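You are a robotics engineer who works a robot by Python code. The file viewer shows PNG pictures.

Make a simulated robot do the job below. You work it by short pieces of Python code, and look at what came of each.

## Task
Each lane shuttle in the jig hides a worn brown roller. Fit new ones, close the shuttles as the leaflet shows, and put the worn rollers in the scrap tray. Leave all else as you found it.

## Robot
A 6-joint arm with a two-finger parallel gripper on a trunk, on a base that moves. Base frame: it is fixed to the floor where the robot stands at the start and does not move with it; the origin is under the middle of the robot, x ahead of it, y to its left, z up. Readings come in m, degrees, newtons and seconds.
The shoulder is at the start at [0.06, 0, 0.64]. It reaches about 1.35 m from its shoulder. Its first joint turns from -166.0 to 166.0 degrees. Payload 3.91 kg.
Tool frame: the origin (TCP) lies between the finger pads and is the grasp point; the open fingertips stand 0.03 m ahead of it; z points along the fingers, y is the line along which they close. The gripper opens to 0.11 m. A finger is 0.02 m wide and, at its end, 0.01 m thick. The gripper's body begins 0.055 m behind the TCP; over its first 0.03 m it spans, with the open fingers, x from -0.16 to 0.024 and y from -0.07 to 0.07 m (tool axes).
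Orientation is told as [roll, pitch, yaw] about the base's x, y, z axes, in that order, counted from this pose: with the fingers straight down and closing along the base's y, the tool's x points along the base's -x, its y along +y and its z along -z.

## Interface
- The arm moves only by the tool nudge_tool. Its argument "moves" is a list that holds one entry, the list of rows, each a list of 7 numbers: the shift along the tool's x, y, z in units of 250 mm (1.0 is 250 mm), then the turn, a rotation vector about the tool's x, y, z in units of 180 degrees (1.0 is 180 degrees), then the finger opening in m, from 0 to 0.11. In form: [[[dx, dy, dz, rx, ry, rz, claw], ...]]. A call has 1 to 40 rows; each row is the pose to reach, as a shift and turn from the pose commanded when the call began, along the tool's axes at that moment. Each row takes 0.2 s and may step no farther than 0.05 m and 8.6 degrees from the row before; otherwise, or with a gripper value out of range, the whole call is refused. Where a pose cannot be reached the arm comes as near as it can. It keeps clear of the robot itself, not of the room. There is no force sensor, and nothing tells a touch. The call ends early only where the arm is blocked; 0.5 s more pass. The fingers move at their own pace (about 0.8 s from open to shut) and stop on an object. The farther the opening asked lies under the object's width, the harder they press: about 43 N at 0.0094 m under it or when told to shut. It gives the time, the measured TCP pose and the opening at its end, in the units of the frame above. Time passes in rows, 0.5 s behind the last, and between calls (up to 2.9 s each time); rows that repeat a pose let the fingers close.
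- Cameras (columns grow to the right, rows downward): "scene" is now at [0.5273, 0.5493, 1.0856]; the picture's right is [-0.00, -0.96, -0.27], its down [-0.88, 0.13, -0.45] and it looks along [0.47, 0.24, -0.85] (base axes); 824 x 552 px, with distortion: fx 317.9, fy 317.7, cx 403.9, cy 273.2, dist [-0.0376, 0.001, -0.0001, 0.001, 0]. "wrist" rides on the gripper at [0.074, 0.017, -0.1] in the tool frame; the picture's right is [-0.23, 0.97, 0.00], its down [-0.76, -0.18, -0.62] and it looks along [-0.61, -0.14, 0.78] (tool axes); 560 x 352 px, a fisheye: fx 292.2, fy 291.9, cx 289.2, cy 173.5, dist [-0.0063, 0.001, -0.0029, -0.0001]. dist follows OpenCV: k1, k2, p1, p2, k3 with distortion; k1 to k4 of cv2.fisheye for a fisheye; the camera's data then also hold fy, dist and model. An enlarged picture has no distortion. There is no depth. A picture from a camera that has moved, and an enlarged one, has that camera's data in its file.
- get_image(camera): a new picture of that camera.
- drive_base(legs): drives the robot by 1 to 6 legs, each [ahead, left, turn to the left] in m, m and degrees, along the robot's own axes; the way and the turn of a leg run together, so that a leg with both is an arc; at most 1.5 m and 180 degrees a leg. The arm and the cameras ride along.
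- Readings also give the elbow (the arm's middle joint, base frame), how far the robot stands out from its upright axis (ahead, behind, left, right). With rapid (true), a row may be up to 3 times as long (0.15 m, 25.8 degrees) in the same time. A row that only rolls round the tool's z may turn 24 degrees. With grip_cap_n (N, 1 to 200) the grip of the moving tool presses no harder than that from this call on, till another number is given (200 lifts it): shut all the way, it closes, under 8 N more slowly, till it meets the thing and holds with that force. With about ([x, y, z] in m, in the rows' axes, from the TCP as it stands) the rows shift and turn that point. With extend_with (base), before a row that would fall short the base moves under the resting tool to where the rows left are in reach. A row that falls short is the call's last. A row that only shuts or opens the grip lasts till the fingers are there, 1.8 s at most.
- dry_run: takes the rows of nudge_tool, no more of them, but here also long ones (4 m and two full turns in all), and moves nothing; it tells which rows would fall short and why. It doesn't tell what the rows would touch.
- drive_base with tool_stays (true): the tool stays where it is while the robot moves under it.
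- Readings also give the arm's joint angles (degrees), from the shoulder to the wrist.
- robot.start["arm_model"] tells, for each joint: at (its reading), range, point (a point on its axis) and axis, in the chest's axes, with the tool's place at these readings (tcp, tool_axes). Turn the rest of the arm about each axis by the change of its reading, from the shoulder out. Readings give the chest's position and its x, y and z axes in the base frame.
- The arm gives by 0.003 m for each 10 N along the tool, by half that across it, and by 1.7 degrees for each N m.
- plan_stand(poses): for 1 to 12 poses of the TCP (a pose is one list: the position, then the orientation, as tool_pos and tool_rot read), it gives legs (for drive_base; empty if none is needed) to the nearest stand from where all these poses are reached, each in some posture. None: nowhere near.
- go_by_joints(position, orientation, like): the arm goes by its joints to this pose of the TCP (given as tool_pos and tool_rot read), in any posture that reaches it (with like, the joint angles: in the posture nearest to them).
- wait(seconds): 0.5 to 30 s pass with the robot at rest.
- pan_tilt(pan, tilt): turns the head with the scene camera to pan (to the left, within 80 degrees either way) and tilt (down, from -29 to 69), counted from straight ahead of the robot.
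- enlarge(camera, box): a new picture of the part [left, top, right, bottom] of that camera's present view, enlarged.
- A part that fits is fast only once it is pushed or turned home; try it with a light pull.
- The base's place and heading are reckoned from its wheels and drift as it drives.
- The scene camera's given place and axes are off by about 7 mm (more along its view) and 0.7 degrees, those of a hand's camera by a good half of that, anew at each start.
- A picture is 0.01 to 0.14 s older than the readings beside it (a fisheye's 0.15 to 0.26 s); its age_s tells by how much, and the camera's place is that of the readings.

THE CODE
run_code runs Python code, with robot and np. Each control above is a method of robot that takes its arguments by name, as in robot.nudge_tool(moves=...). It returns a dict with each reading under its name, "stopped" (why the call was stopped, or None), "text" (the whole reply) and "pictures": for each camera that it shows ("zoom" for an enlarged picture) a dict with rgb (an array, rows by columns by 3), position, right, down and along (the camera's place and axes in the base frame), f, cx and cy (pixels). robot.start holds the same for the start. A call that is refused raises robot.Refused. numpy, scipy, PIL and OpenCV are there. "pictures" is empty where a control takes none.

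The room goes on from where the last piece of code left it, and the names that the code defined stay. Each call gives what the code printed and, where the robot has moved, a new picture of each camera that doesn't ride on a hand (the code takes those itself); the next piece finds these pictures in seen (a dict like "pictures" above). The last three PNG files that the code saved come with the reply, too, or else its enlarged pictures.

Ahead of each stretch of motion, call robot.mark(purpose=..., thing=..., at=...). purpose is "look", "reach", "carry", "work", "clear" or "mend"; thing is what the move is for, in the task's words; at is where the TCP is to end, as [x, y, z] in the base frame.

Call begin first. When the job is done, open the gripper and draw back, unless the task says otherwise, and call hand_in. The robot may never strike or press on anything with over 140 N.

Request:
begin()

```text
The code runs in /workdir/runs/start0.
clock: 0.0
tool_pos: [0.3736, 0.5288, 1.0279]
tool_rot: [0.0, 0.1, 0.1]
width: 0.1102
joint angles: [-59.4, 1.6, 0.0, 92.8, 0.0, 85.5, 59.4]
elbow: [0.0945, 0.0539, 1.2304]
robot x, y, heading: [-0.001, -0.0011, -0.3]
stands out: [0.537, 0.305, 0.599, 0.305]
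chest position: [0.0614, 0.0006, 0.6406]
chest axes: [[1.0, 0.0, -0.0021], [0.0, 1.0, -0.0019], [0.0021, 0.0019, 1.0]]
head pan, tilt: [15.8, -28.1]
at 0 s; pictures: scene
```

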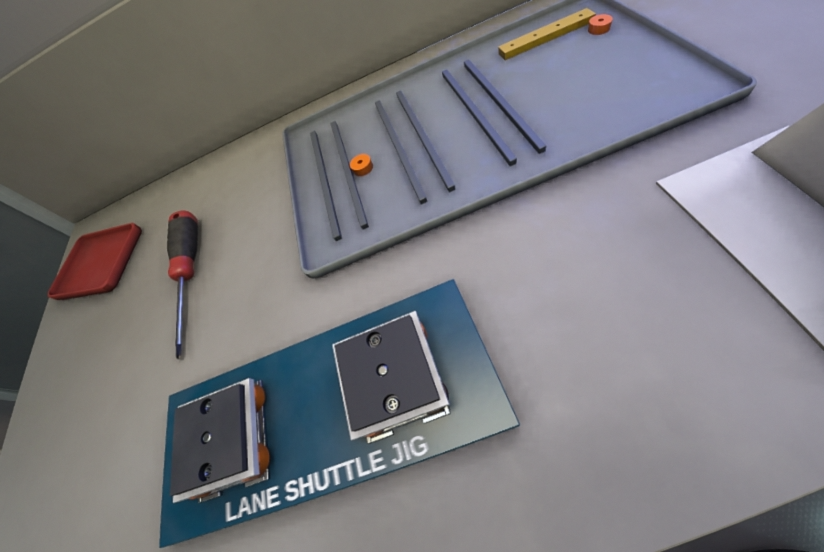

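```python
import json
s=robot.start
for k,v in s.items():
    if k!='pictures': print(k, v)
for k,v in s['pictures'].items():
    print(k,{a:(b if a!='rgb' else b.shape) for a,b in v.items()})
import inspect
print([a for a in dir(robot) if not a.startswith('_')])
from PIL import Image
w=robot.get_image(camera='wrist')
print(w['text'])
Image.fromarray(w['pictures']['wrist']['rgb']).save('w.png')
```

```text
stopped None
text clock: 0.0
tool_pos: [0.3736, 0.5288, 1.0279]
tool_rot: [0.0, 0.1, 0.1]
width: 0.1102
joint angles: [-59.4, 1.6, 0.0, 92.8, 0.0, 85.5, 59.4]
elbow: [0.0945, 0.0539, 1.2304]
robot x, y, heading: [-0.001, -0.0011, -0.3]
stands out: [0.537, 0.305, 0.599, 0.305]
chest position: [0.0614, 0.0006, 0.6406]
chest axes: [[1.0, 0.0, -0.0021], [0.0, 1.0, -0.0019], [0.0021, 0.0019, 1.0]]
head pan, tilt: [15.8, -28.1]
clock 0.0
tool_pos [0.3736, 0.5288, 1.0279]
tool_rot [0.0, 0.1, 0.1]
width 0.1102
joint angles [-59.4, 1.6, 0.0, 92.8, 0.0, 85.5, 59.4]
elbow [0.0945, 0.0539, 1.2304]
robot x, y, heading [-0.001, -0.0011, -0.3]
stands out [0.537, 0.305, 0.599, 0.305]
chest position [0.0614, 0.0006, 0.6406]
chest axes [[1.0, 0.0, -0.0021], [0.0, 1.0, -0.0019], [0.0021, 0.0019, 1.0]]
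head pan, tilt [15.8, -28.1]
arm_model {'at': [-59.38, 1.61, 0.0, 92.82, 0.0, 85.49, 59.38], 'range': [[-164.0, 164.0], [-84.0, 118.0], [0.0, 0.0], [2.0, 147.0], [-164.0, 164.0], [-115.0, 115.0], [-172.0, 172.0]], 'point': [[-0.001, -0.0009, -0.1494], [-0.0013, -0.0012, 0.0006], [0.0008, 0.0027, 0.1784], [0.0294, 0.0517, 0.5921], [0.1201, 0.205, 0.6252], [0.3091, 0.5243, 0.5975], [0.3093, 0.5245, 0.5275]], 'axis': [[0.0021, 0.0019, -1.0], [-0.8606, 0.5093, -0.0008], [0.0, 0.0, 0.0], [-0.8606, 0.5093, -0.0008], [0.508, 0.8581, -0.0744], [-0.8606, 0.5093, -0.0009], [0.0029, 0.0032, -1.0]], 'slides': [False, False, False, False, False, False, False], 'tcp': [0.3097, 0.5249, 0.3925], 'tool_axes': [[-1.0, -0.0001, -0.0029], [-0.0001, 1.0, 0.0032], [0.0029, 0.0032, -1.0]]}
scene {'position': array([0.5273, 0.5493, 1.0856]), 'right': array([-3.000e-04, -9.625e-01, -2.712e-01]), 'down': array([-0.8829,  0.1275, -0.4518]), 'along': array([ 0.4695,  0.2393, -0.8499]), 'f': 317.9, 'cx': 403.9, 'cy': 273.2, 'fy': 317.7, 'dist': array([-0.0376,  0.001 , -0.0001,  0.001 ,  0.    ]), 'model': 'radial', 'age_s': 0.039, 'rgb': (552, 824, 3)}
wrist {'position': array([0.3004, 0.5457, 1.128 ]), 'right': array([ 0.2277,  0.9738, -0.0015]), 'down': array([ 0.7626, -0.1773,  0.6221]), 'along': array([ 0.6055, -0.1429, -0.7829]), 'f': 292.2, 'cx': 289.2, 'cy': 173.5, 'fy': 291.9, 'dist': array([-0.0063,  0.001 , -0.0029, -0.0001]), 'model': 'fisheye', 'age_s': 0.231, 'rgb': (352, 560, 3)}
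['Refused', 'start']
taken
at 0 s; pictures: w.png
```

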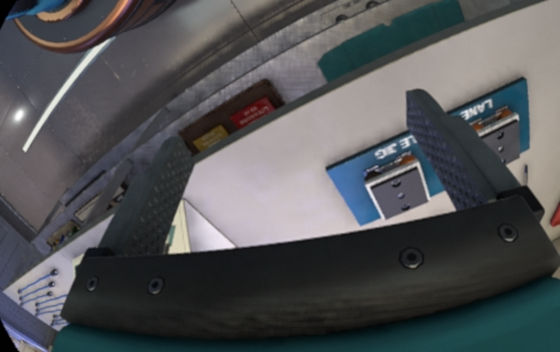

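```python
def zoom(cam,box,name):
    r=robot.enlarge(camera=cam,box=box)
    p=r['pictures']['zoom']
    Image.fromarray(p['rgb']).save(name)
    return p
z1=zoom('scene',[310,290,470,460],'z1.png')
z2=zoom('scene',[140,360,300,520],'z2.png')
z3=zoom('scene',[280,0,640,280],'z3.png')
print({a:(b if a!='rgb' else b.shape) for a,b in z1.items()})
```

```text
{'position': array([0.5273, 0.5493, 1.0856]), 'right': array([-3.000e-04, -9.625e-01, -2.712e-01]), 'down': array([-0.8829,  0.1275, -0.4518]), 'along': array([ 0.4695,  0.2393, -0.8499]), 'f': 1007.3, 'cx': 457.5, 'cy': -53.4, 'age_s': 0.039, 'rgb': (549, 824, 3)}
at 0 s; pictures: z1.png, z2.png, z3.png
```

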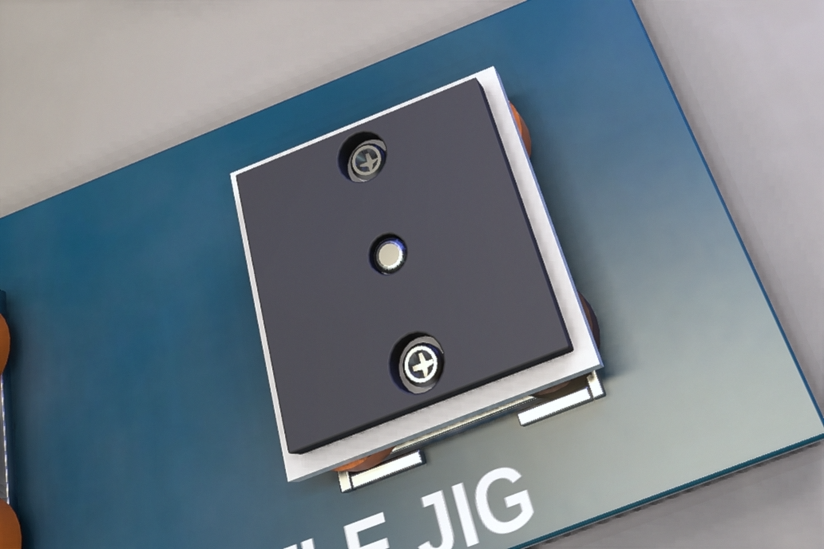

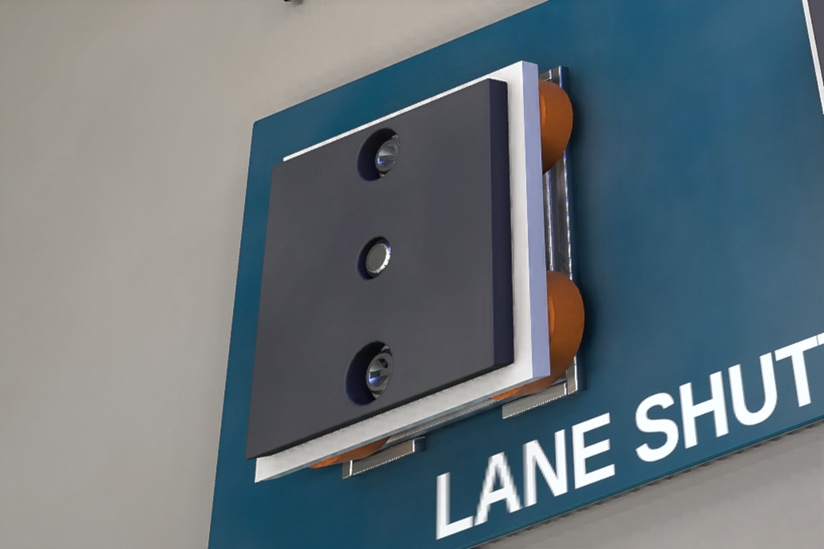

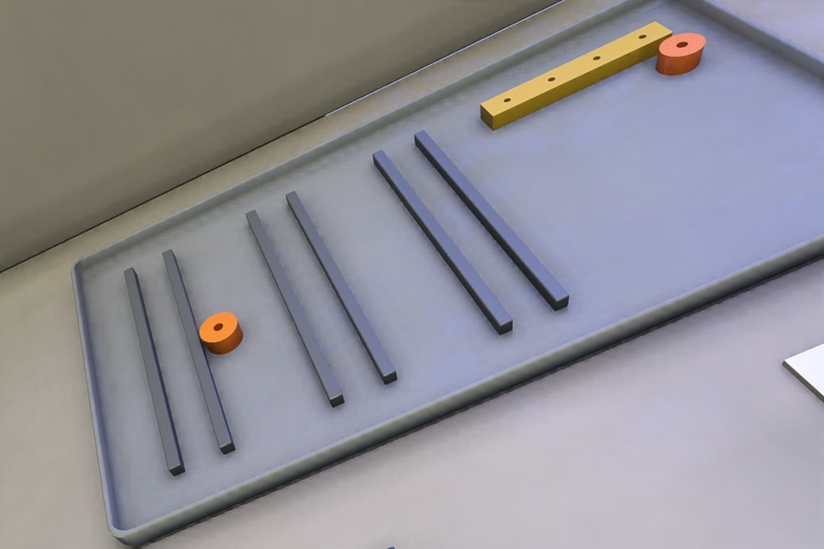

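```python
robot.mark(purpose="look",thing="leaflet",at=[0.3736,0.5288,1.0279])
r=robot.pan_tilt(pan=-25,tilt=-28)
print(r['text'])
print({a:(b if a!='rgb' else b.shape) for a,b in r['pictures']['scene'].items()})
```

```text
clock: 1.5
tool_pos: [0.3738, 0.5288, 1.028]
tool_rot: [-0.1, 0.1, 0.1]
width: 0.1102
joint angles: [-59.4, 1.6, 0.0, 92.8, 0.0, 85.6, 59.4]
elbow: [0.0945, 0.0539, 1.2304]
robot x, y, heading: [-0.001, -0.0011, -0.3]
stands out: [0.537, 0.305, 0.599, 0.305]
chest position: [0.0614, 0.0006, 0.6406]
chest axes: [[1.0, 0.0, -0.0021], [0.0, 1.0, -0.0019], [0.0021, 0.0019, 1.0]]
head pan, tilt: [-25.0, -28.1]
Traceback (most recent call last):
  File "code3", line 5, in <module>
    print({a:(b if a!='rgb' else b.shape) for a,b in r['pictures']['scene'].items()})
                                                     ~~~~~~~~~~~~~^^^^^^^^^
KeyError: 'scene'
at 1 s; pictures: scene
```

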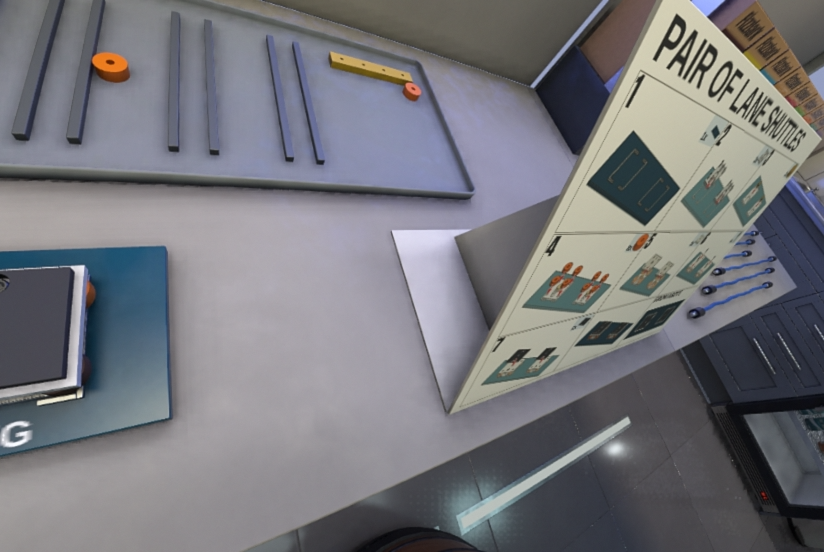

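```python
print({a:(b if a!='rgb' else b.shape) for a,b in seen['scene'].items()})
S_B=seen['scene']; S_A=robot.start['pictures']['scene']
z1=zoom('scene',[450,0,824,420],'z1.png')
z2=zoom('scene',[470,280,700,410],'z2.png')
z3=zoom('scene',[510,210,740,340],'z3.png')
```

```text
{'position': array([0.5275, 0.4974, 1.0899]), 'right': array([ 0.001 , -0.9058,  0.4238]), 'down': array([-0.8833, -0.1995, -0.4242]), 'along': array([ 0.4688, -0.3739, -0.8003]), 'f': 317.9, 'cx': 403.9, 'cy': 273.2, 'fy': 317.7, 'dist': array([-0.0376,  0.001 , -0.0001,  0.001 ,  0.    ]), 'model': 'radial', 'age_s': 0.037, 'rgb': (552, 824, 3)}
at 1 s; pictures: z1.png, z2.png, z3.png
```

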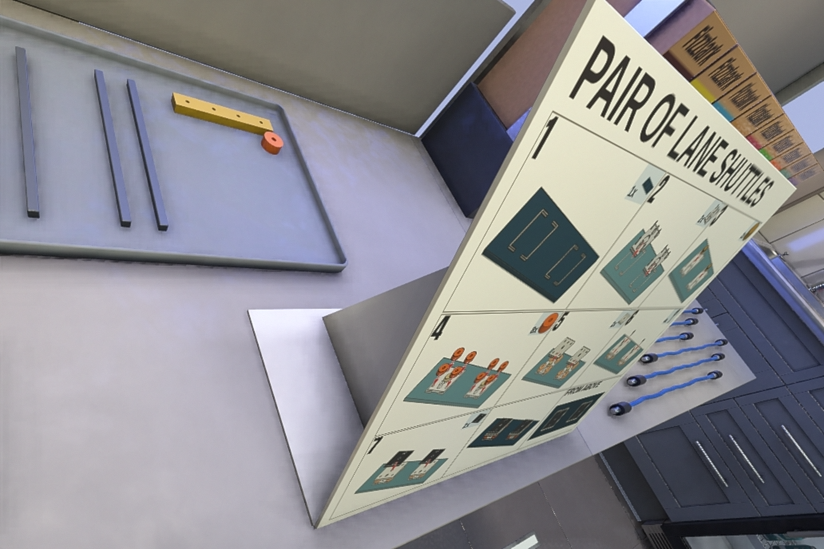

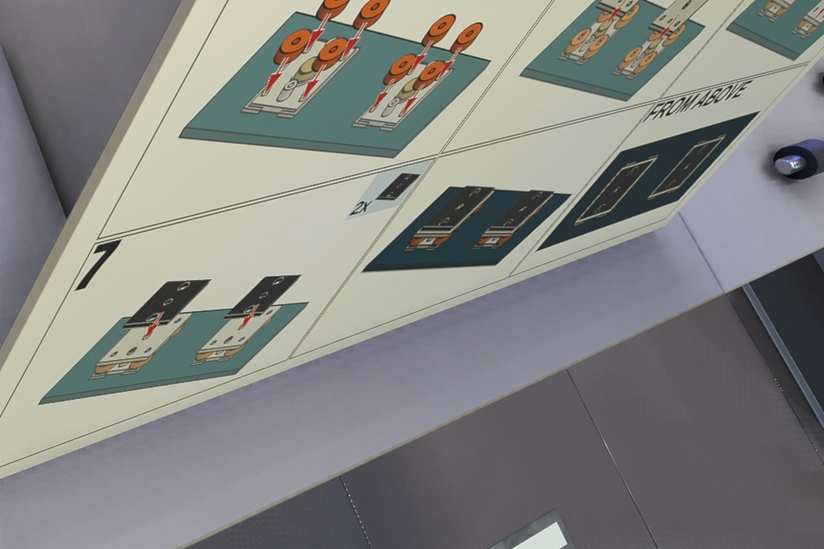

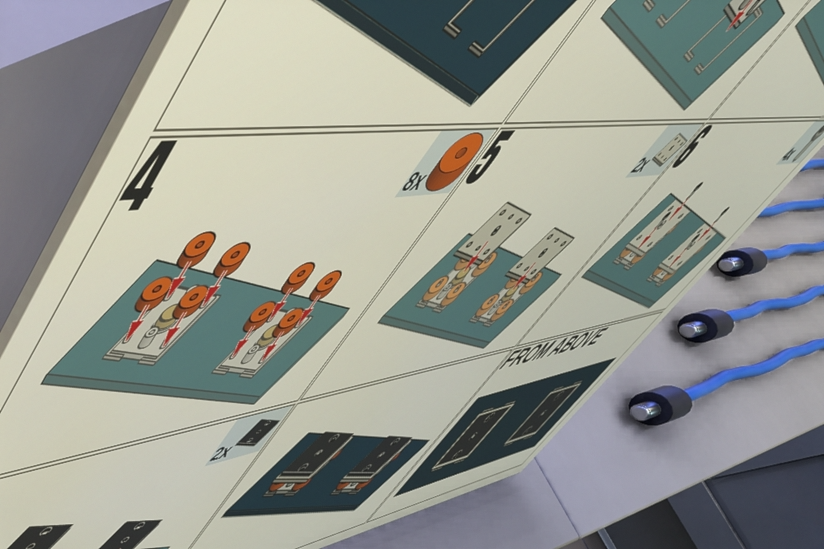

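```python
import cv2
def zoomp(cam,box):
    return robot.enlarge(camera=cam,box=[int(b) for b in box])['pictures']['zoom']
def ray(p,u,v):
    u=np.atleast_1d(np.array(u,float)); v=np.atleast_1d(np.array(v,float))
    K=np.array([[p['f'],0,p['cx']],[0,p.get('fy',p['f']),p['cy']],[0,0,1]])
    pts=np.stack([u,v],-1).reshape(-1,1,2)
    if p.get('model')=='fisheye':
        n=cv2.fisheye.undistortPoints(pts,K,np.array(p['dist'],float)).reshape(-1,2)
    elif p.get('model')=='radial':
        n=cv2.undistortPointsIter(pts,K,np.array(p['dist'],float),None,None,(3,50,1e-9)).reshape(-1,2) if hasattr(cv2,'undistortPointsIter') else cv2.undistortPoints(pts,K,np.array(p['dist'],float)).reshape(-1,2)
    else:
        n=np.stack([(u-p['cx'])/p['f'],(v-p['cy'])/p['f']],-1)
    d=n[:,:1]*p['right']+n[:,1:]*p['down']+p['along']
    d/=np.linalg.norm(d,axis=1,keepdims=True)
    return d[0] if len(d)==1 else d
def proj(p,X):
    X=np.array(X,float); sh=X.shape[:-1]; X=X.reshape(-1,3)-p['position']
    R=np.stack([p['right'],p['down'],p['along']])
    c=X@np.linalg.inv(R)
    x=c[:,0]/c[:,2]; y=c[:,1]/c[:,2]
    if p.get('model')=='fisheye':
        r=np.hypot(c[:,0],c[:,1])+1e-12; th=np.arctan2(r,c[:,2]); k=p['dist']
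        td=th*(1+k[0]*th**2+k[1]*th**4+k[2]*th**6+k[3]*th**8); x=c[:,0]/r*td; y=c[:,1]/r*td
    elif p.get('model')=='radial':
        k1,k2,p1,p2,k3=p['dist']; r2=x*x+y*y; g=1+k1*r2+k2*r2**2+k3*r2**3
        x,y=x*g+2*p1*x*y+p2*(r2+2*x*x), y*g+p1*(r2+2*y*y)+2*p2*x*y
    return np.stack([p['f']*x+p['cx'],p.get('fy',p['f'])*y+p['cy']],-1).reshape(*sh,2)
def onz(p,u,v,z):
    d=ray(p,u,v); return p['position']+d*((z-p['position'][2])/d[...,2:3])
def tri(obs):
    A=np.zeros((3,3)); b=np.zeros(3)
    for p,u,v in obs:
        d=ray(p,u,v); M=np.eye(3)-np.outer(d,d); A+=M; b+=M@p['position']
    X=np.linalg.solve(A,b)
    return X,[np.round(proj(p,X)-[u,v],1) for p,u,v in obs]
# leaflet corners from z1
z1=zoomp('scene',[450,0,824,420])
cs=[(594,-3),(797,187),(575,433),(317,528)]
ds=[ray(z1,*c) for c in cs]
# parallelogram: a d0 + c d2 = b d1 + e d3
M=np.stack([ds[0],-ds[1],ds[2],-ds[3]],1); sv=np.linalg.svd(M)[2][-1]; sv/=sv[3]
Pc=[z1['position']+0.3*sv[i]*ds[i] for i in range(4)]
print(np.round(Pc,3),np.linalg.norm(Pc[1]-Pc[0]),np.linalg.norm(Pc[3]-Pc[0]))
tiles=[]
for x in range(450,800,90):
    for y in range(40,400,60):
        b=[min(x,824-137),y,min(x,824-137)+137,y+91]
        tiles.append(zoomp('scene',b))
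W=2400; H=int(W*np.linalg.norm(Pc[3]-Pc[0])/np.linalg.norm(Pc[1]-Pc[0]))
a,b=np.meshgrid(np.linspace(0,1,W),np.linspace(0,1,H))
X=Pc[0]+a[...,None]*(Pc[1]-Pc[0])+b[...,None]*(Pc[3]-Pc[0])
def mosaic(tiles,X):
    out=np.zeros(X.shape[:2]+(3,)); best=np.zeros(X.shape[:2])
    for t in tiles:
        uv=proj(t,X).astype(np.float32); h,w=t['rgb'].shape[:2]
        m=np.minimum(np.minimum(uv[...,0],w-1-uv[...,0]),np.minimum(uv[...,1],h-1-uv[...,1]))
        im=cv2.remap(t['rgb'],uv[...,0],uv[...,1],cv2.INTER_CUBIC)
        k=m>best; out[k]=im[k]; best[k]=m[k]
    return out.astype(np.uint8)
leaf=mosaic(tiles,X)
Image.fromarray(leaf).save('leaf_full.png')
Image.fromarray(leaf).resize((1400,int(1400*H/W)),Image.LANCZOS).save('leaf.png')
print(W,H)
```

```text
[[ 0.693  0.375  1.088]
 [ 0.814 -0.015  1.089]
 [ 0.669 -0.054  0.839]
 [ 0.548  0.336  0.838]] 0.40808726631460845 0.2915049249175629
2400 1714
at 1 s; pictures: leaf.png
```

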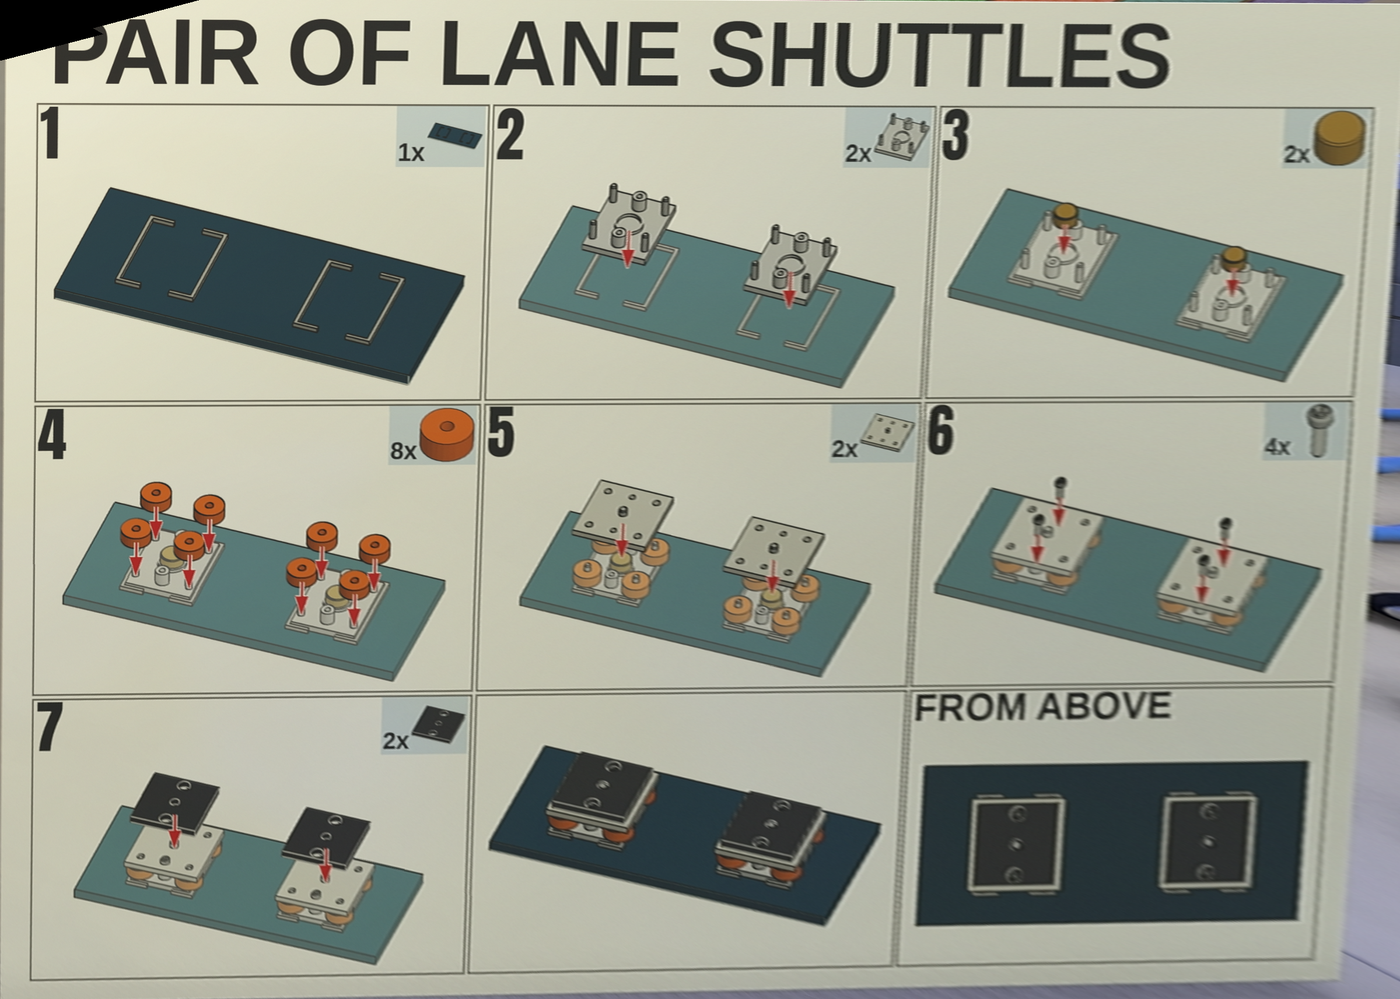

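```python
L=Image.fromarray(leaf)
L.crop((820,170,2400,700)).save('a.png')
L.crop((40,680,1580,1200)).save('b.png')
im=Image.new('RGB',(1600,1100))
im.paste(L.crop((1560,680,2360,1200)),(0,0)); im.paste(L.crop((40,1180,1580,1700)),(0,540)); im.paste(L.crop((1560,1180,2360,1700)),(800,0))
im.save('c.png')
```

```text
at 1 s; pictures: a.png, b.png, c.png
```

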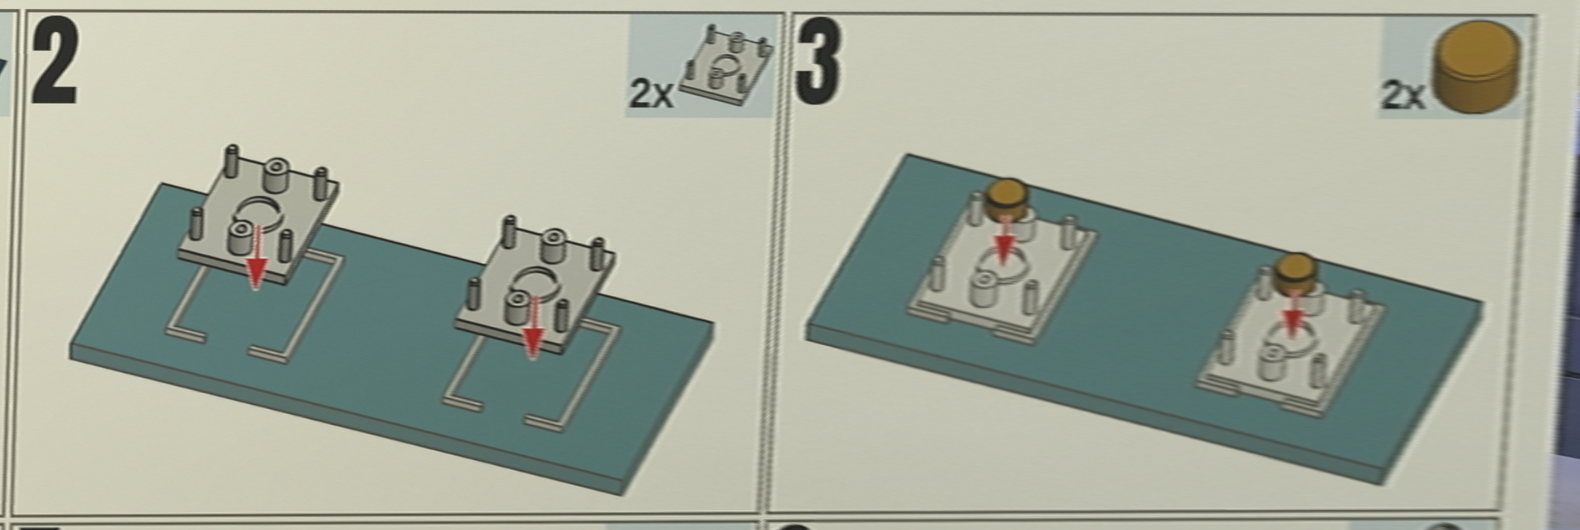

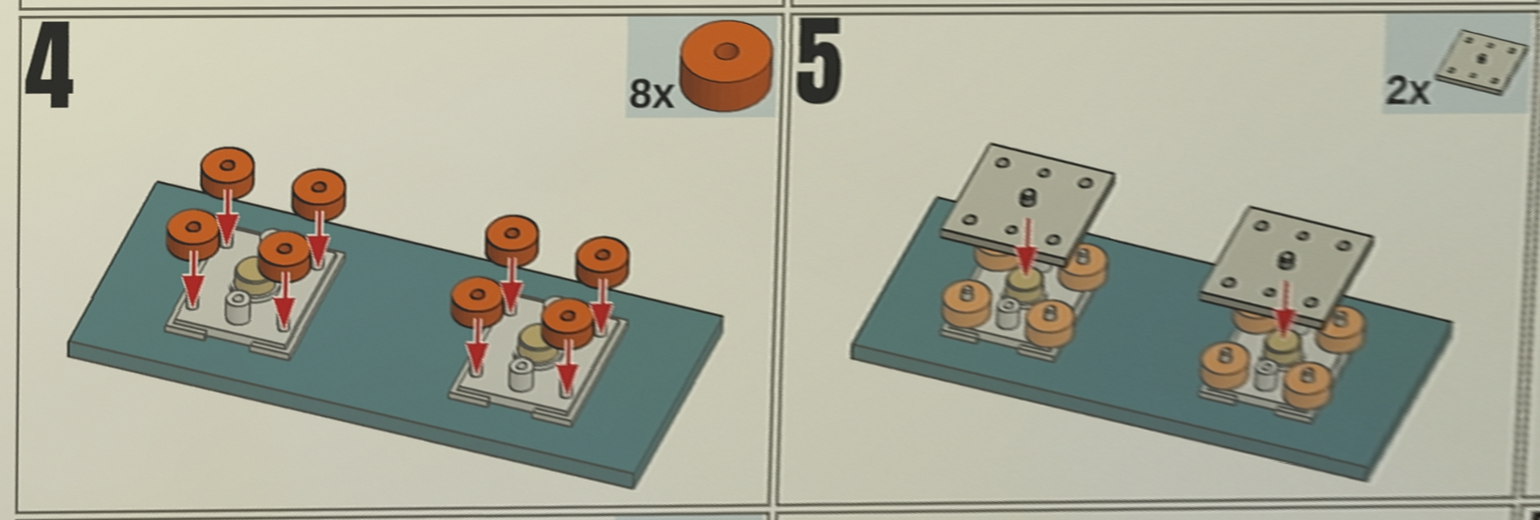

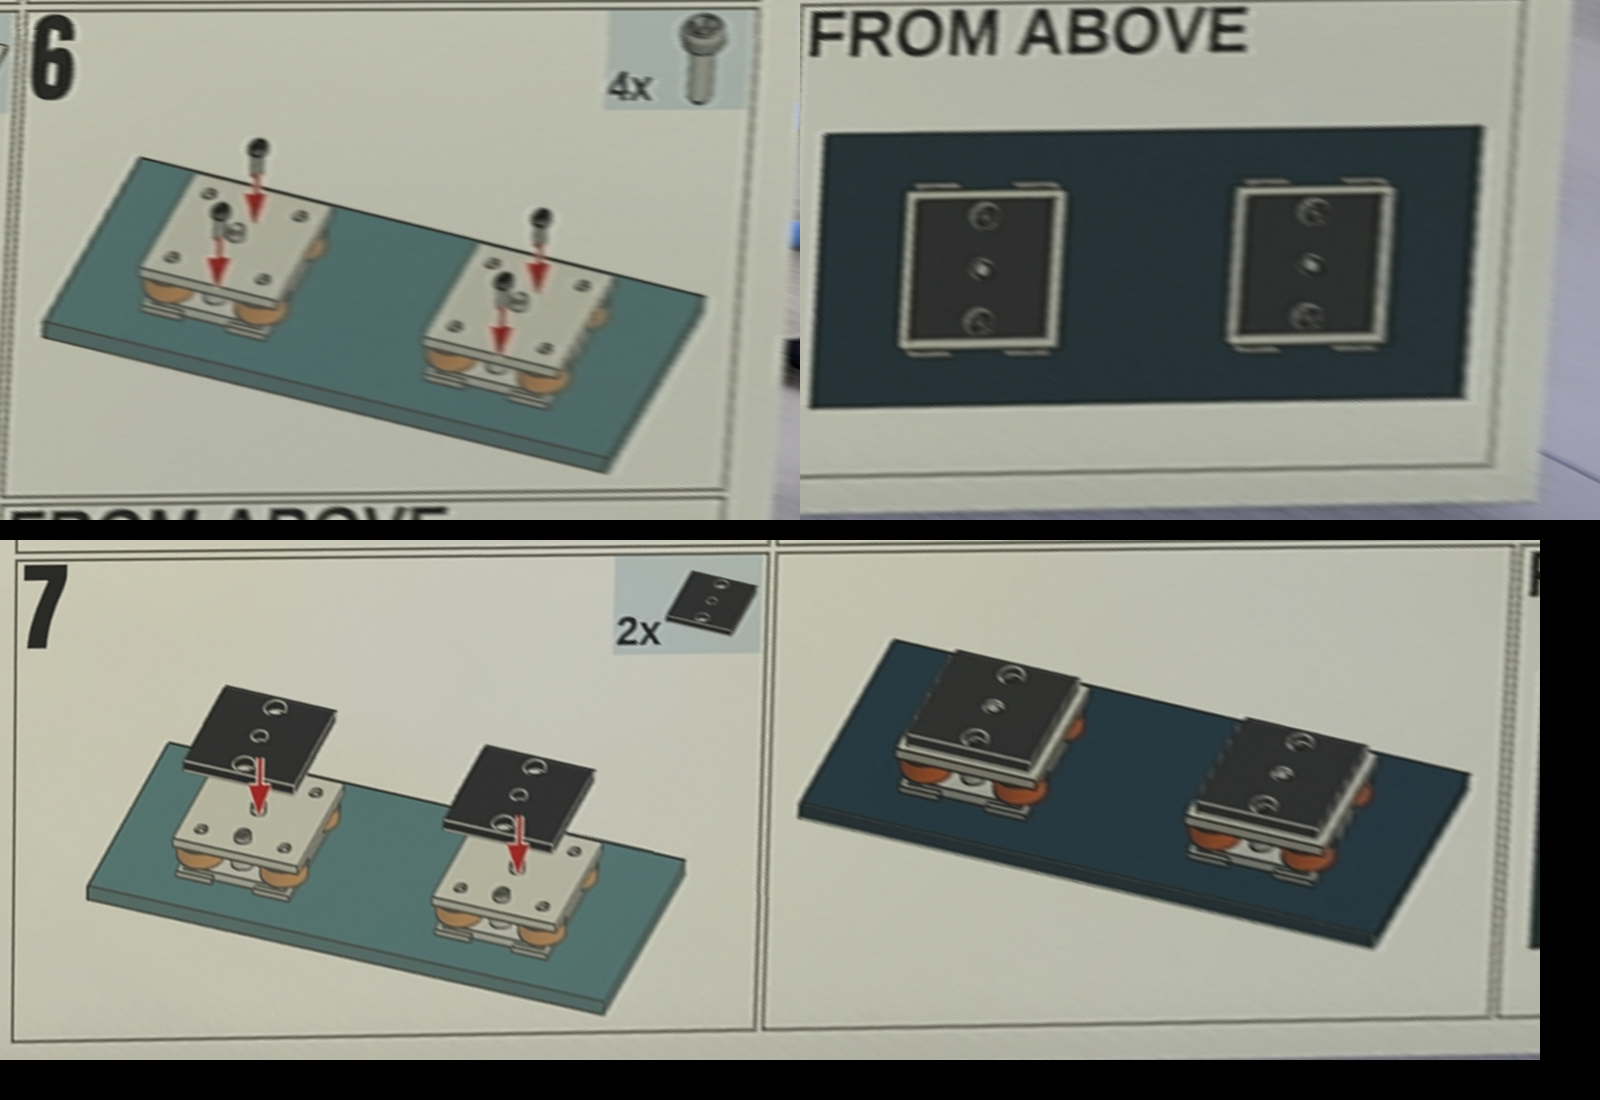

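```python
W_A=robot.get_image(camera='wrist')['pictures']['wrist']
pts={'jigFR':[(454,279),(166,246)],'jigNR':[(519,425),(171,418)],'roller1':[(360,161),(110,62)],'roller2':[(601,20),(413,88)],'bar_l':[(499,47),(330,53)],'standc':[(657,182),(391,230)],'rail':[(513,161),(290,158)]}
for k,(a,b) in pts.items():
    X,e=tri([(S_A,*a),(S_B,*b)]); print(k,np.round(X,3),e)
zw=zoomp('wrist',[310,60,550,230]); Image.fromarray(zw['rgb']).save('a.png')
print({a:(b if a!='rgb' else b.shape) for a,b in zw.items()})
zb=zoomp('scene',[0,230,200,430]); Image.fromarray(zb['rgb']).save('b.png')
Image.fromarray(S_A['rgb']).resize((1648,1104),Image.BICUBIC).save('c.png')
```

```text
jigFR [0.649 0.573 0.845] [array([-0.1, -1. ]), array([-0.3,  1.1])]
jigNR [0.537 0.538 0.841] [array([-0.1, -1.1]), array([-0.4,  1.2])]
roller1 [0.812 0.668 0.849] [array([-0.2, -0.5]), array([-0. ,  0.7])]
roller2 [0.964 0.373 0.851] [array([ 0. , -1.6]), array([-0.4,  1.2])]
bar_l [0.972 0.49  0.845] [array([-0.1, -0.6]), array([-0.1,  0.6])]
standc [0.72  0.395 0.839] [array([-0.1, -1.4]), array([-0.3,  1.1])]
rail [0.773 0.506 0.842] [array([-0.1, -0.8]), array([-0.2,  0.8])]
{'position': array([0.3006, 0.5458, 1.1282]), 'right': array([ 0.2277,  0.9738, -0.0027]), 'down': array([ 0.7632, -0.1767,  0.6215]), 'along': array([ 0.6047, -0.1436, -0.7834]), 'f': 431.2, 'cx': -31.0, 'cy': 348.6, 'age_s': 0.229, 'rgb': (560, 560, 3)}
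at 1 s; pictures: a.png, b.png, c.png
```

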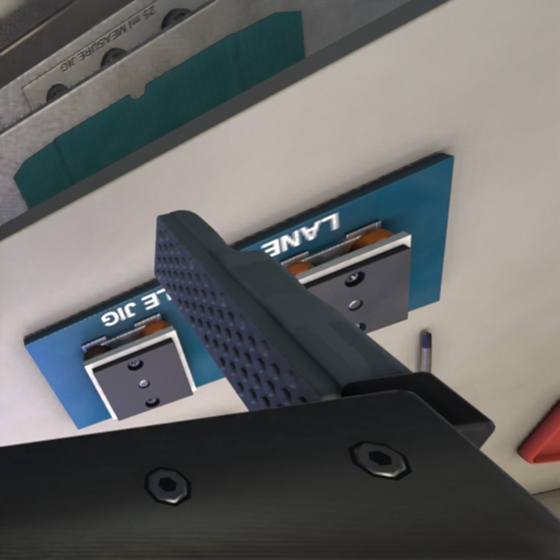

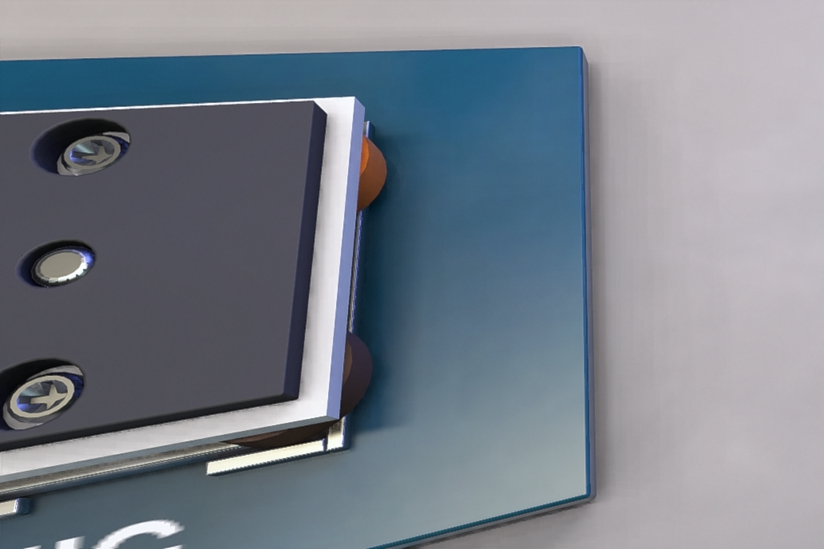

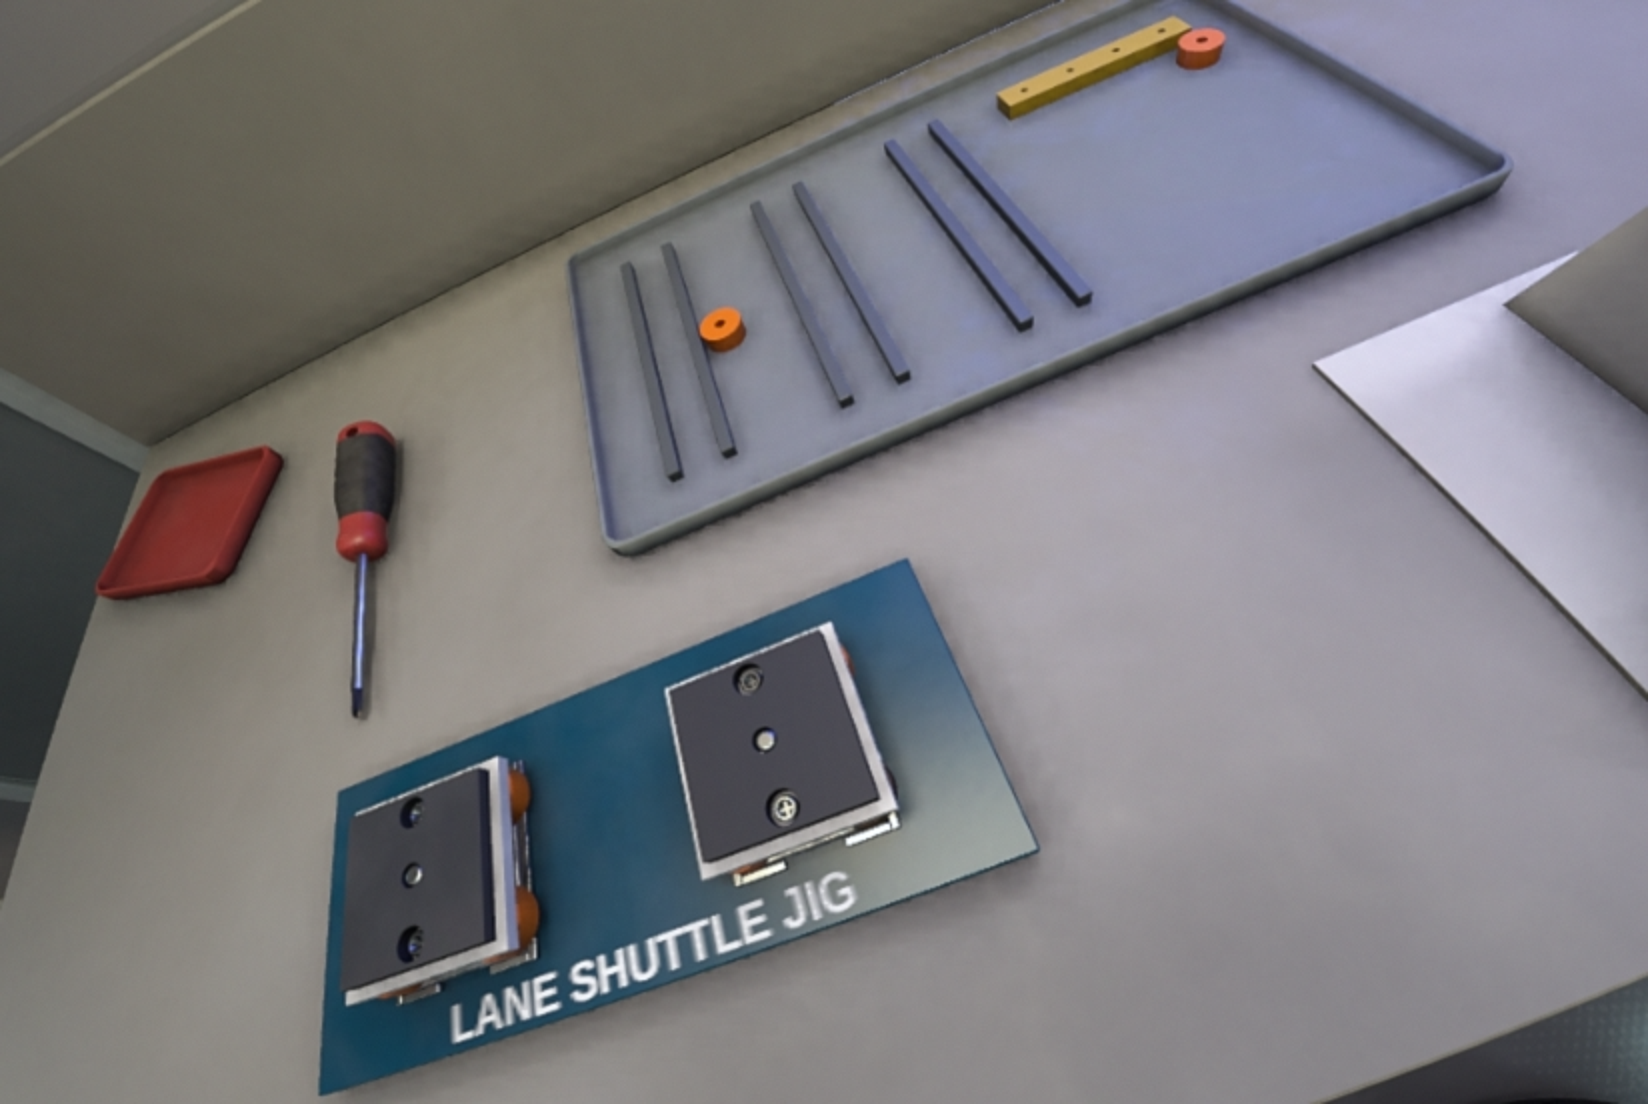

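```python
def A(u,v): return (S_A,(u+0.5)/2-0.5,(v+0.5)/2-0.5)
for k,o in {'jigNR':[A(1039,849),(zw,25,340)],'jigFR':[A(908,559),(zw,78,428)],'jigNL':[A(319,1094),(zw,452,157)],'jigFL':[A(338,792),(zw,438,301)],
 'pinR':[A(764,740),(zw,144,383)],'pinL':[A(413,874),(zw,355,304)],'tip':[A(357,716),(zw,426,331)]}.items():
    X,e=tri(o); print(k,np.round(X,4),e)
def ortho(ps,x0,x1,y0,y1,z,res):
    xs=np.arange(x1,x0,-res); ys=np.arange(y1,y0,-res)
    Y,Xx=np.meshgrid(ys,xs)
    return mosaic(ps,np.stack([Xx,Y,np.full_like(Xx,z)],-1))
def grid(im,x0,x1,y0,y1,res,step):
    im=im.copy()
    for x in np.arange(np.ceil(x0/step)*step,x1,step):
        r=int(round((x1-x)/res)); cv2.line(im,(0,r),(im.shape[1],r),(255,255,0),1); cv2.putText(im,'%.3f'%x,(2,r-2),0,0.45,(255,255,255),1)
    for y in np.arange(np.ceil(y0/step)*step,y1,step):
        c=int(round((y1-y)/res)); cv2.line(im,(c,0),(c,im.shape[0]),(255,255,0),1); cv2.putText(im,'%.3f'%y,(c+2,12),0,0.45,(255,255,255),1)
    return im
b=(0.3,1.2,-0.1,1.4)
Image.fromarray(grid(ortho([S_A,S_B],*b,0.836,0.001),*b,0.001,0.1)).save('a.png')
```

```text
jigNR [0.5371 0.539  0.8242] [array([-2.3,  0.1]), array([-1.7,  0.4])]
jigFR [0.6541 0.5757 0.8332] [array([-1.1,  0.1]), array([-1. ,  0.1])]
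jigNL [0.4452 0.83   0.8317] [array([-2. , -0.1]), array([-3. , -0.3])]
jigFL [0.5642 0.8659 0.8333] [array([-1.8, -0.4]), array([-2.7, -0.8])]
pinR [0.5734 0.63   0.8632] [array([-1.8, -0.1]), array([-1.7, -0.2])]
pinL [0.5281 0.7775 0.8616] [array([-2.4, -0.3]), array([-3. , -0.8])]
tip [0.6049 0.8798 0.824 ] [array([-1.2, -0.3]), array([-1.7, -0.6])]
at 1 s; pictures: a.png
```

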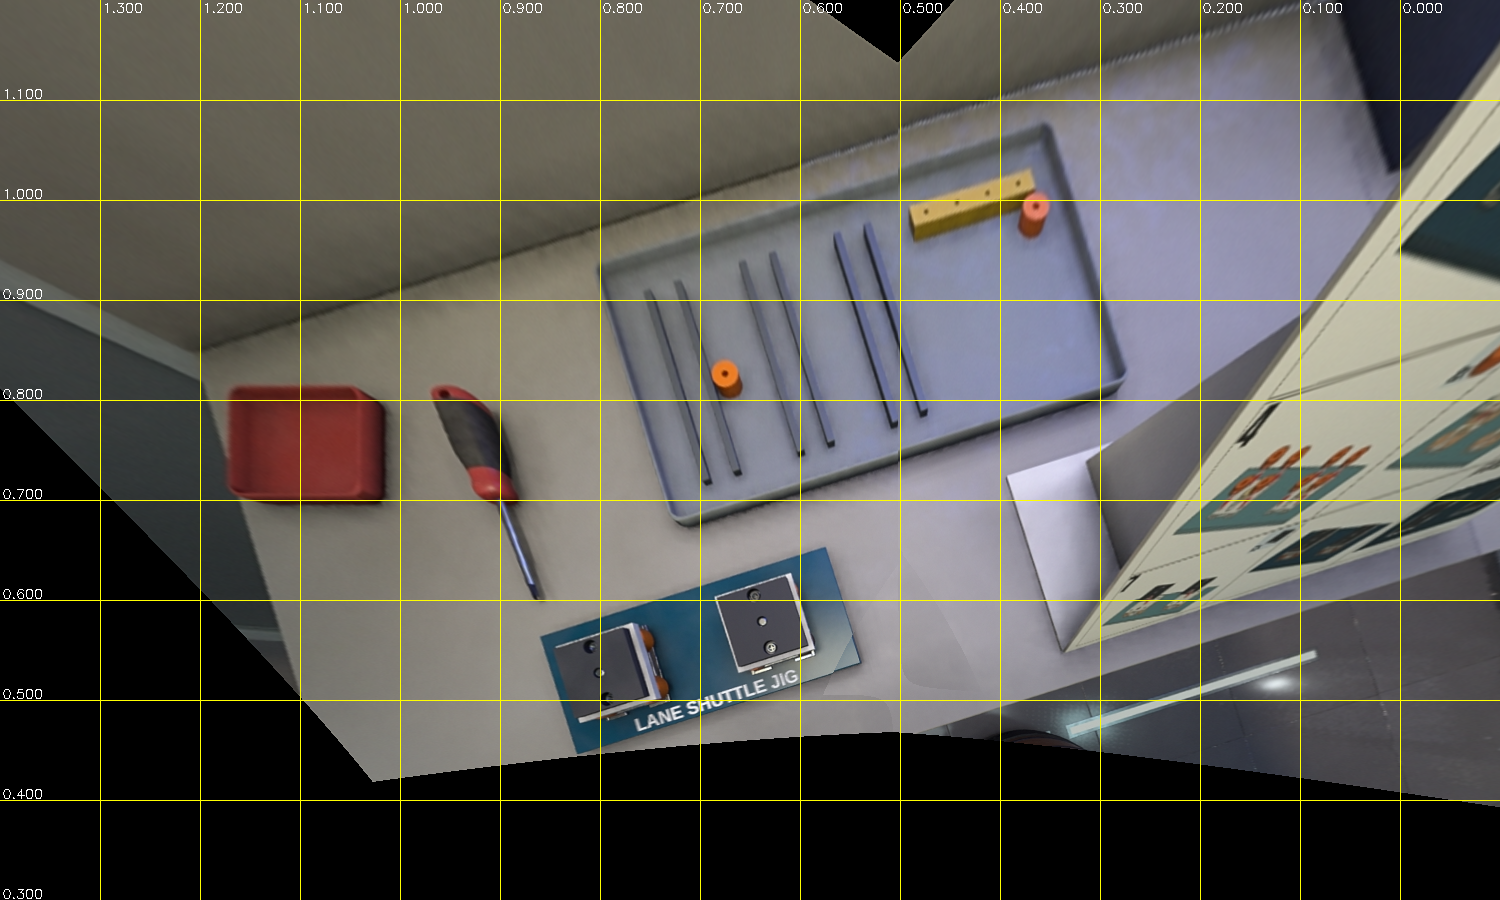

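```python
robot.mark(purpose="look",thing="floor and fingers",at=[0.3736,0.5288,1.0279])
r=robot.pan_tilt(pan=0,tilt=45)
print(r['text'])
S_C=robot.get_image(camera='scene')['pictures']['scene']
print({a:(b if a!='rgb' else b.shape) for a,b in S_C.items()})
```

```text
clock: 3.1
tool_pos: [0.3738, 0.5288, 1.0279]
tool_rot: [-0.1, 0.1, 0.1]
width: 0.1102
joint angles: [-59.4, 1.6, 0.0, 92.8, 0.0, 85.6, 59.4]
elbow: [0.0945, 0.0539, 1.2304]
robot x, y, heading: [-0.001, -0.0011, -0.3]
stands out: [0.485, 0.305, 0.599, 0.305]
chest position: [0.0614, 0.0006, 0.6406]
chest axes: [[1.0, 0.0, -0.0021], [0.0, 1.0, -0.0019], [0.0021, 0.0019, 1.0]]
head pan, tilt: [-5.2, 29.7]
cut short: leg 1
{'position': array([0.4323, 0.5201, 1.0606]), 'right': array([ 2.000e-04, -9.958e-01,  9.190e-02]), 'down': array([-0.8672,  0.0456,  0.4958]), 'along': array([-0.4979, -0.0798, -0.8635]), 'f': 317.9, 'cx': 403.9, 'cy': 273.2, 'fy': 317.7, 'dist': array([-0.0376,  0.001 , -0.0001,  0.001 ,  0.    ]), 'model': 'radial', 'age_s': 0.035, 'rgb': (552, 824, 3)}
at 3 s; pictures: scene
```

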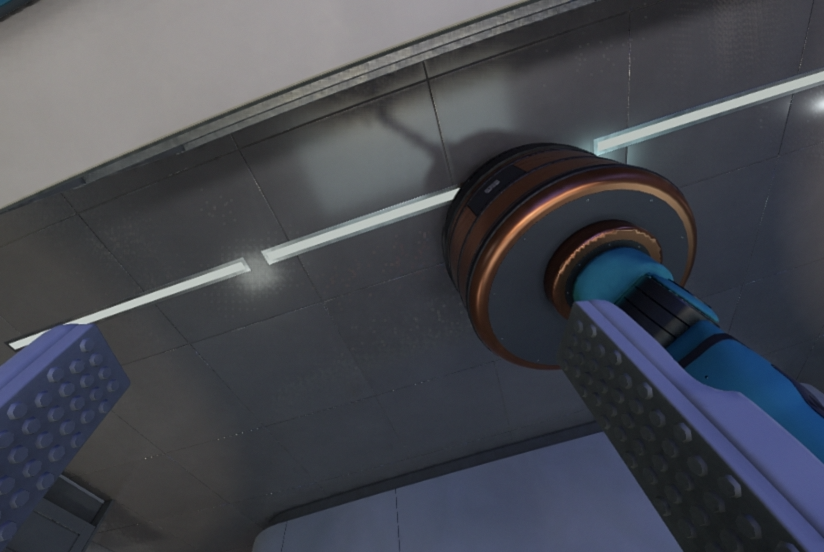

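```python
for uv in [(100,170),(430,35),(430,48),(430,58)]:
    for z in (0.823,0.2,0.0):
        P=onz(S_C,*uv,z); print(uv,z,np.round(P,3),round(P[0]*.9548+P[1]*.2974,3))
robot.mark(purpose="reach",thing="lane shuttles",at=[0.3736,0.5288,1.0279])
r=robot.pan_tilt(pan=0,tilt=26); print(r['stopped'], r['head pan, tilt'])
r=robot.drive_base(legs=[[0.016,0.76,0]],tool_stays=True)
print(r['text'])
```

```text
(100, 170) 0.823 [0.389 0.71  0.823] 0.583
(100, 170) 0.2 [0.276 1.21  0.2  ] 0.623
(100, 170) 0.0 [0.24 1.37 0.  ] 0.636
(430, 35) 0.823 [0.464 0.482 0.823] 0.587
(430, 35) 0.2 [0.548 0.382 0.2  ] 0.637
(430, 35) 0.0 [0.575 0.35  0.   ] 0.654
(430, 48) 0.823 [0.458 0.482 0.823] 0.58
(430, 48) 0.2 [0.524 0.381 0.2  ] 0.613
(430, 48) 0.0 [0.545 0.349 0.   ] 0.624
(430, 58) 0.823 [0.452 0.482 0.823] 0.575
(430, 58) 0.2 [0.504 0.381 0.2  ] 0.595
(430, 58) 0.0 [0.521 0.348 0.   ] 0.601
None [-0.1, 26.1]
clock: 19.6
tool_pos: [0.3771, 0.5362, 1.0292]
tool_rot: [0.0, 0.1, 0.1]
width: 0.1102
joint angles: [37.9, -21.3, 0.0, 113.4, -0.1, 87.8, -37.9]
elbow: [-0.0553, 0.8714, 1.209]
robot x, y, heading: [0.0218, 0.7718, 0.0]
stands out: [0.471, 0.305, 0.305, 0.305]
chest position: [0.079, 0.7687, 0.6382]
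chest axes: [[1.0, -0.0004, -0.0012], [0.0004, 1.0, -0.0001], [0.0012, 0.0001, 1.0]]
head pan, tilt: [0.0, 26.1]
at 20 s; pictures: scene
```

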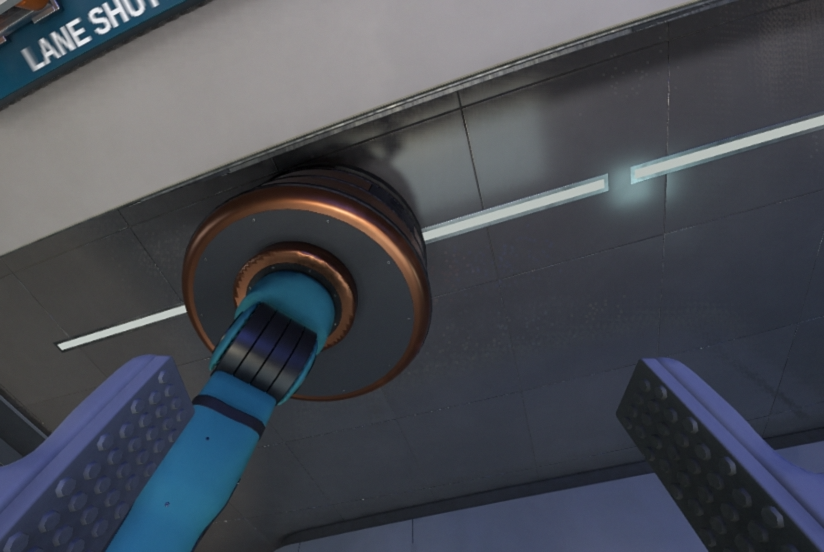

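```python
from scipy.spatial.transform import Rotation as Rot, Slerp
R0=np.diag([-1.,1,-1])
def Rof(rpy): return Rot.from_euler('xyz',rpy,degrees=True).as_matrix()@R0
def rpyof(R): return Rot.from_matrix(R@R0).as_euler('xyz',degrees=True)
last=r
def meas(r=None):
    r=r or last
    return np.array(r['tool_pos'],float),Rof(r['tool_rot'])
def intool(p,P,R):
    return R.T@(p['position']-P), R.T@np.stack([p['right'],p['down'],p['along']],1)
P,R=meas()
g=robot.get_image(camera='scene'); print(g.keys())
sc=g['pictures']['scene']; wr=robot.get_image(camera='wrist')['pictures']['wrist']
for p in (sc,wr):
    t,M=intool(p,P,R); print(np.round(t,4)); print(np.round(M,4))
zs=[zoomp('scene',[90,340,227,431]),zoomp('scene',[590,340,727,431])]
zws=[zoomp('wrist',[130,120,223,213]),zoomp('wrist',[380,75,473,168])]
Image.fromarray(np.hstack([z['rgb'] for z in zs])).save('a.png')
Image.fromarray(np.hstack([z['rgb'] for z in zws])).save('b.png')
Image.fromarray(wr['rgb']).resize((1120,704),Image.BICUBIC).save('c.png')
print([ (z['rgb'].shape,z['f']) for z in zs+zws])
```

```text
dict_keys(['stopped', 'text', 'taken', 'pictures'])
[-0.0646  0.001  -0.0303]
[[ 2.000e-03  8.979e-01  4.403e-01]
 [-1.000e+00  2.500e-03 -4.000e-04]
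 [-1.500e-03 -4.403e-01  8.979e-01]]
[ 0.0731  0.0185 -0.0999]
[[-2.284e-01 -7.611e-01 -6.071e-01]
 [ 9.736e-01 -1.785e-01 -1.426e-01]
 [ 1.000e-04 -6.236e-01  7.817e-01]]
[((549, 824, 3), 1726.1), ((549, 824, 3), 1737.7), ((560, 560, 3), 1454.1), ((560, 560, 3), 1256.0)]
at 20 s; pictures: a.png, b.png, c.png
```

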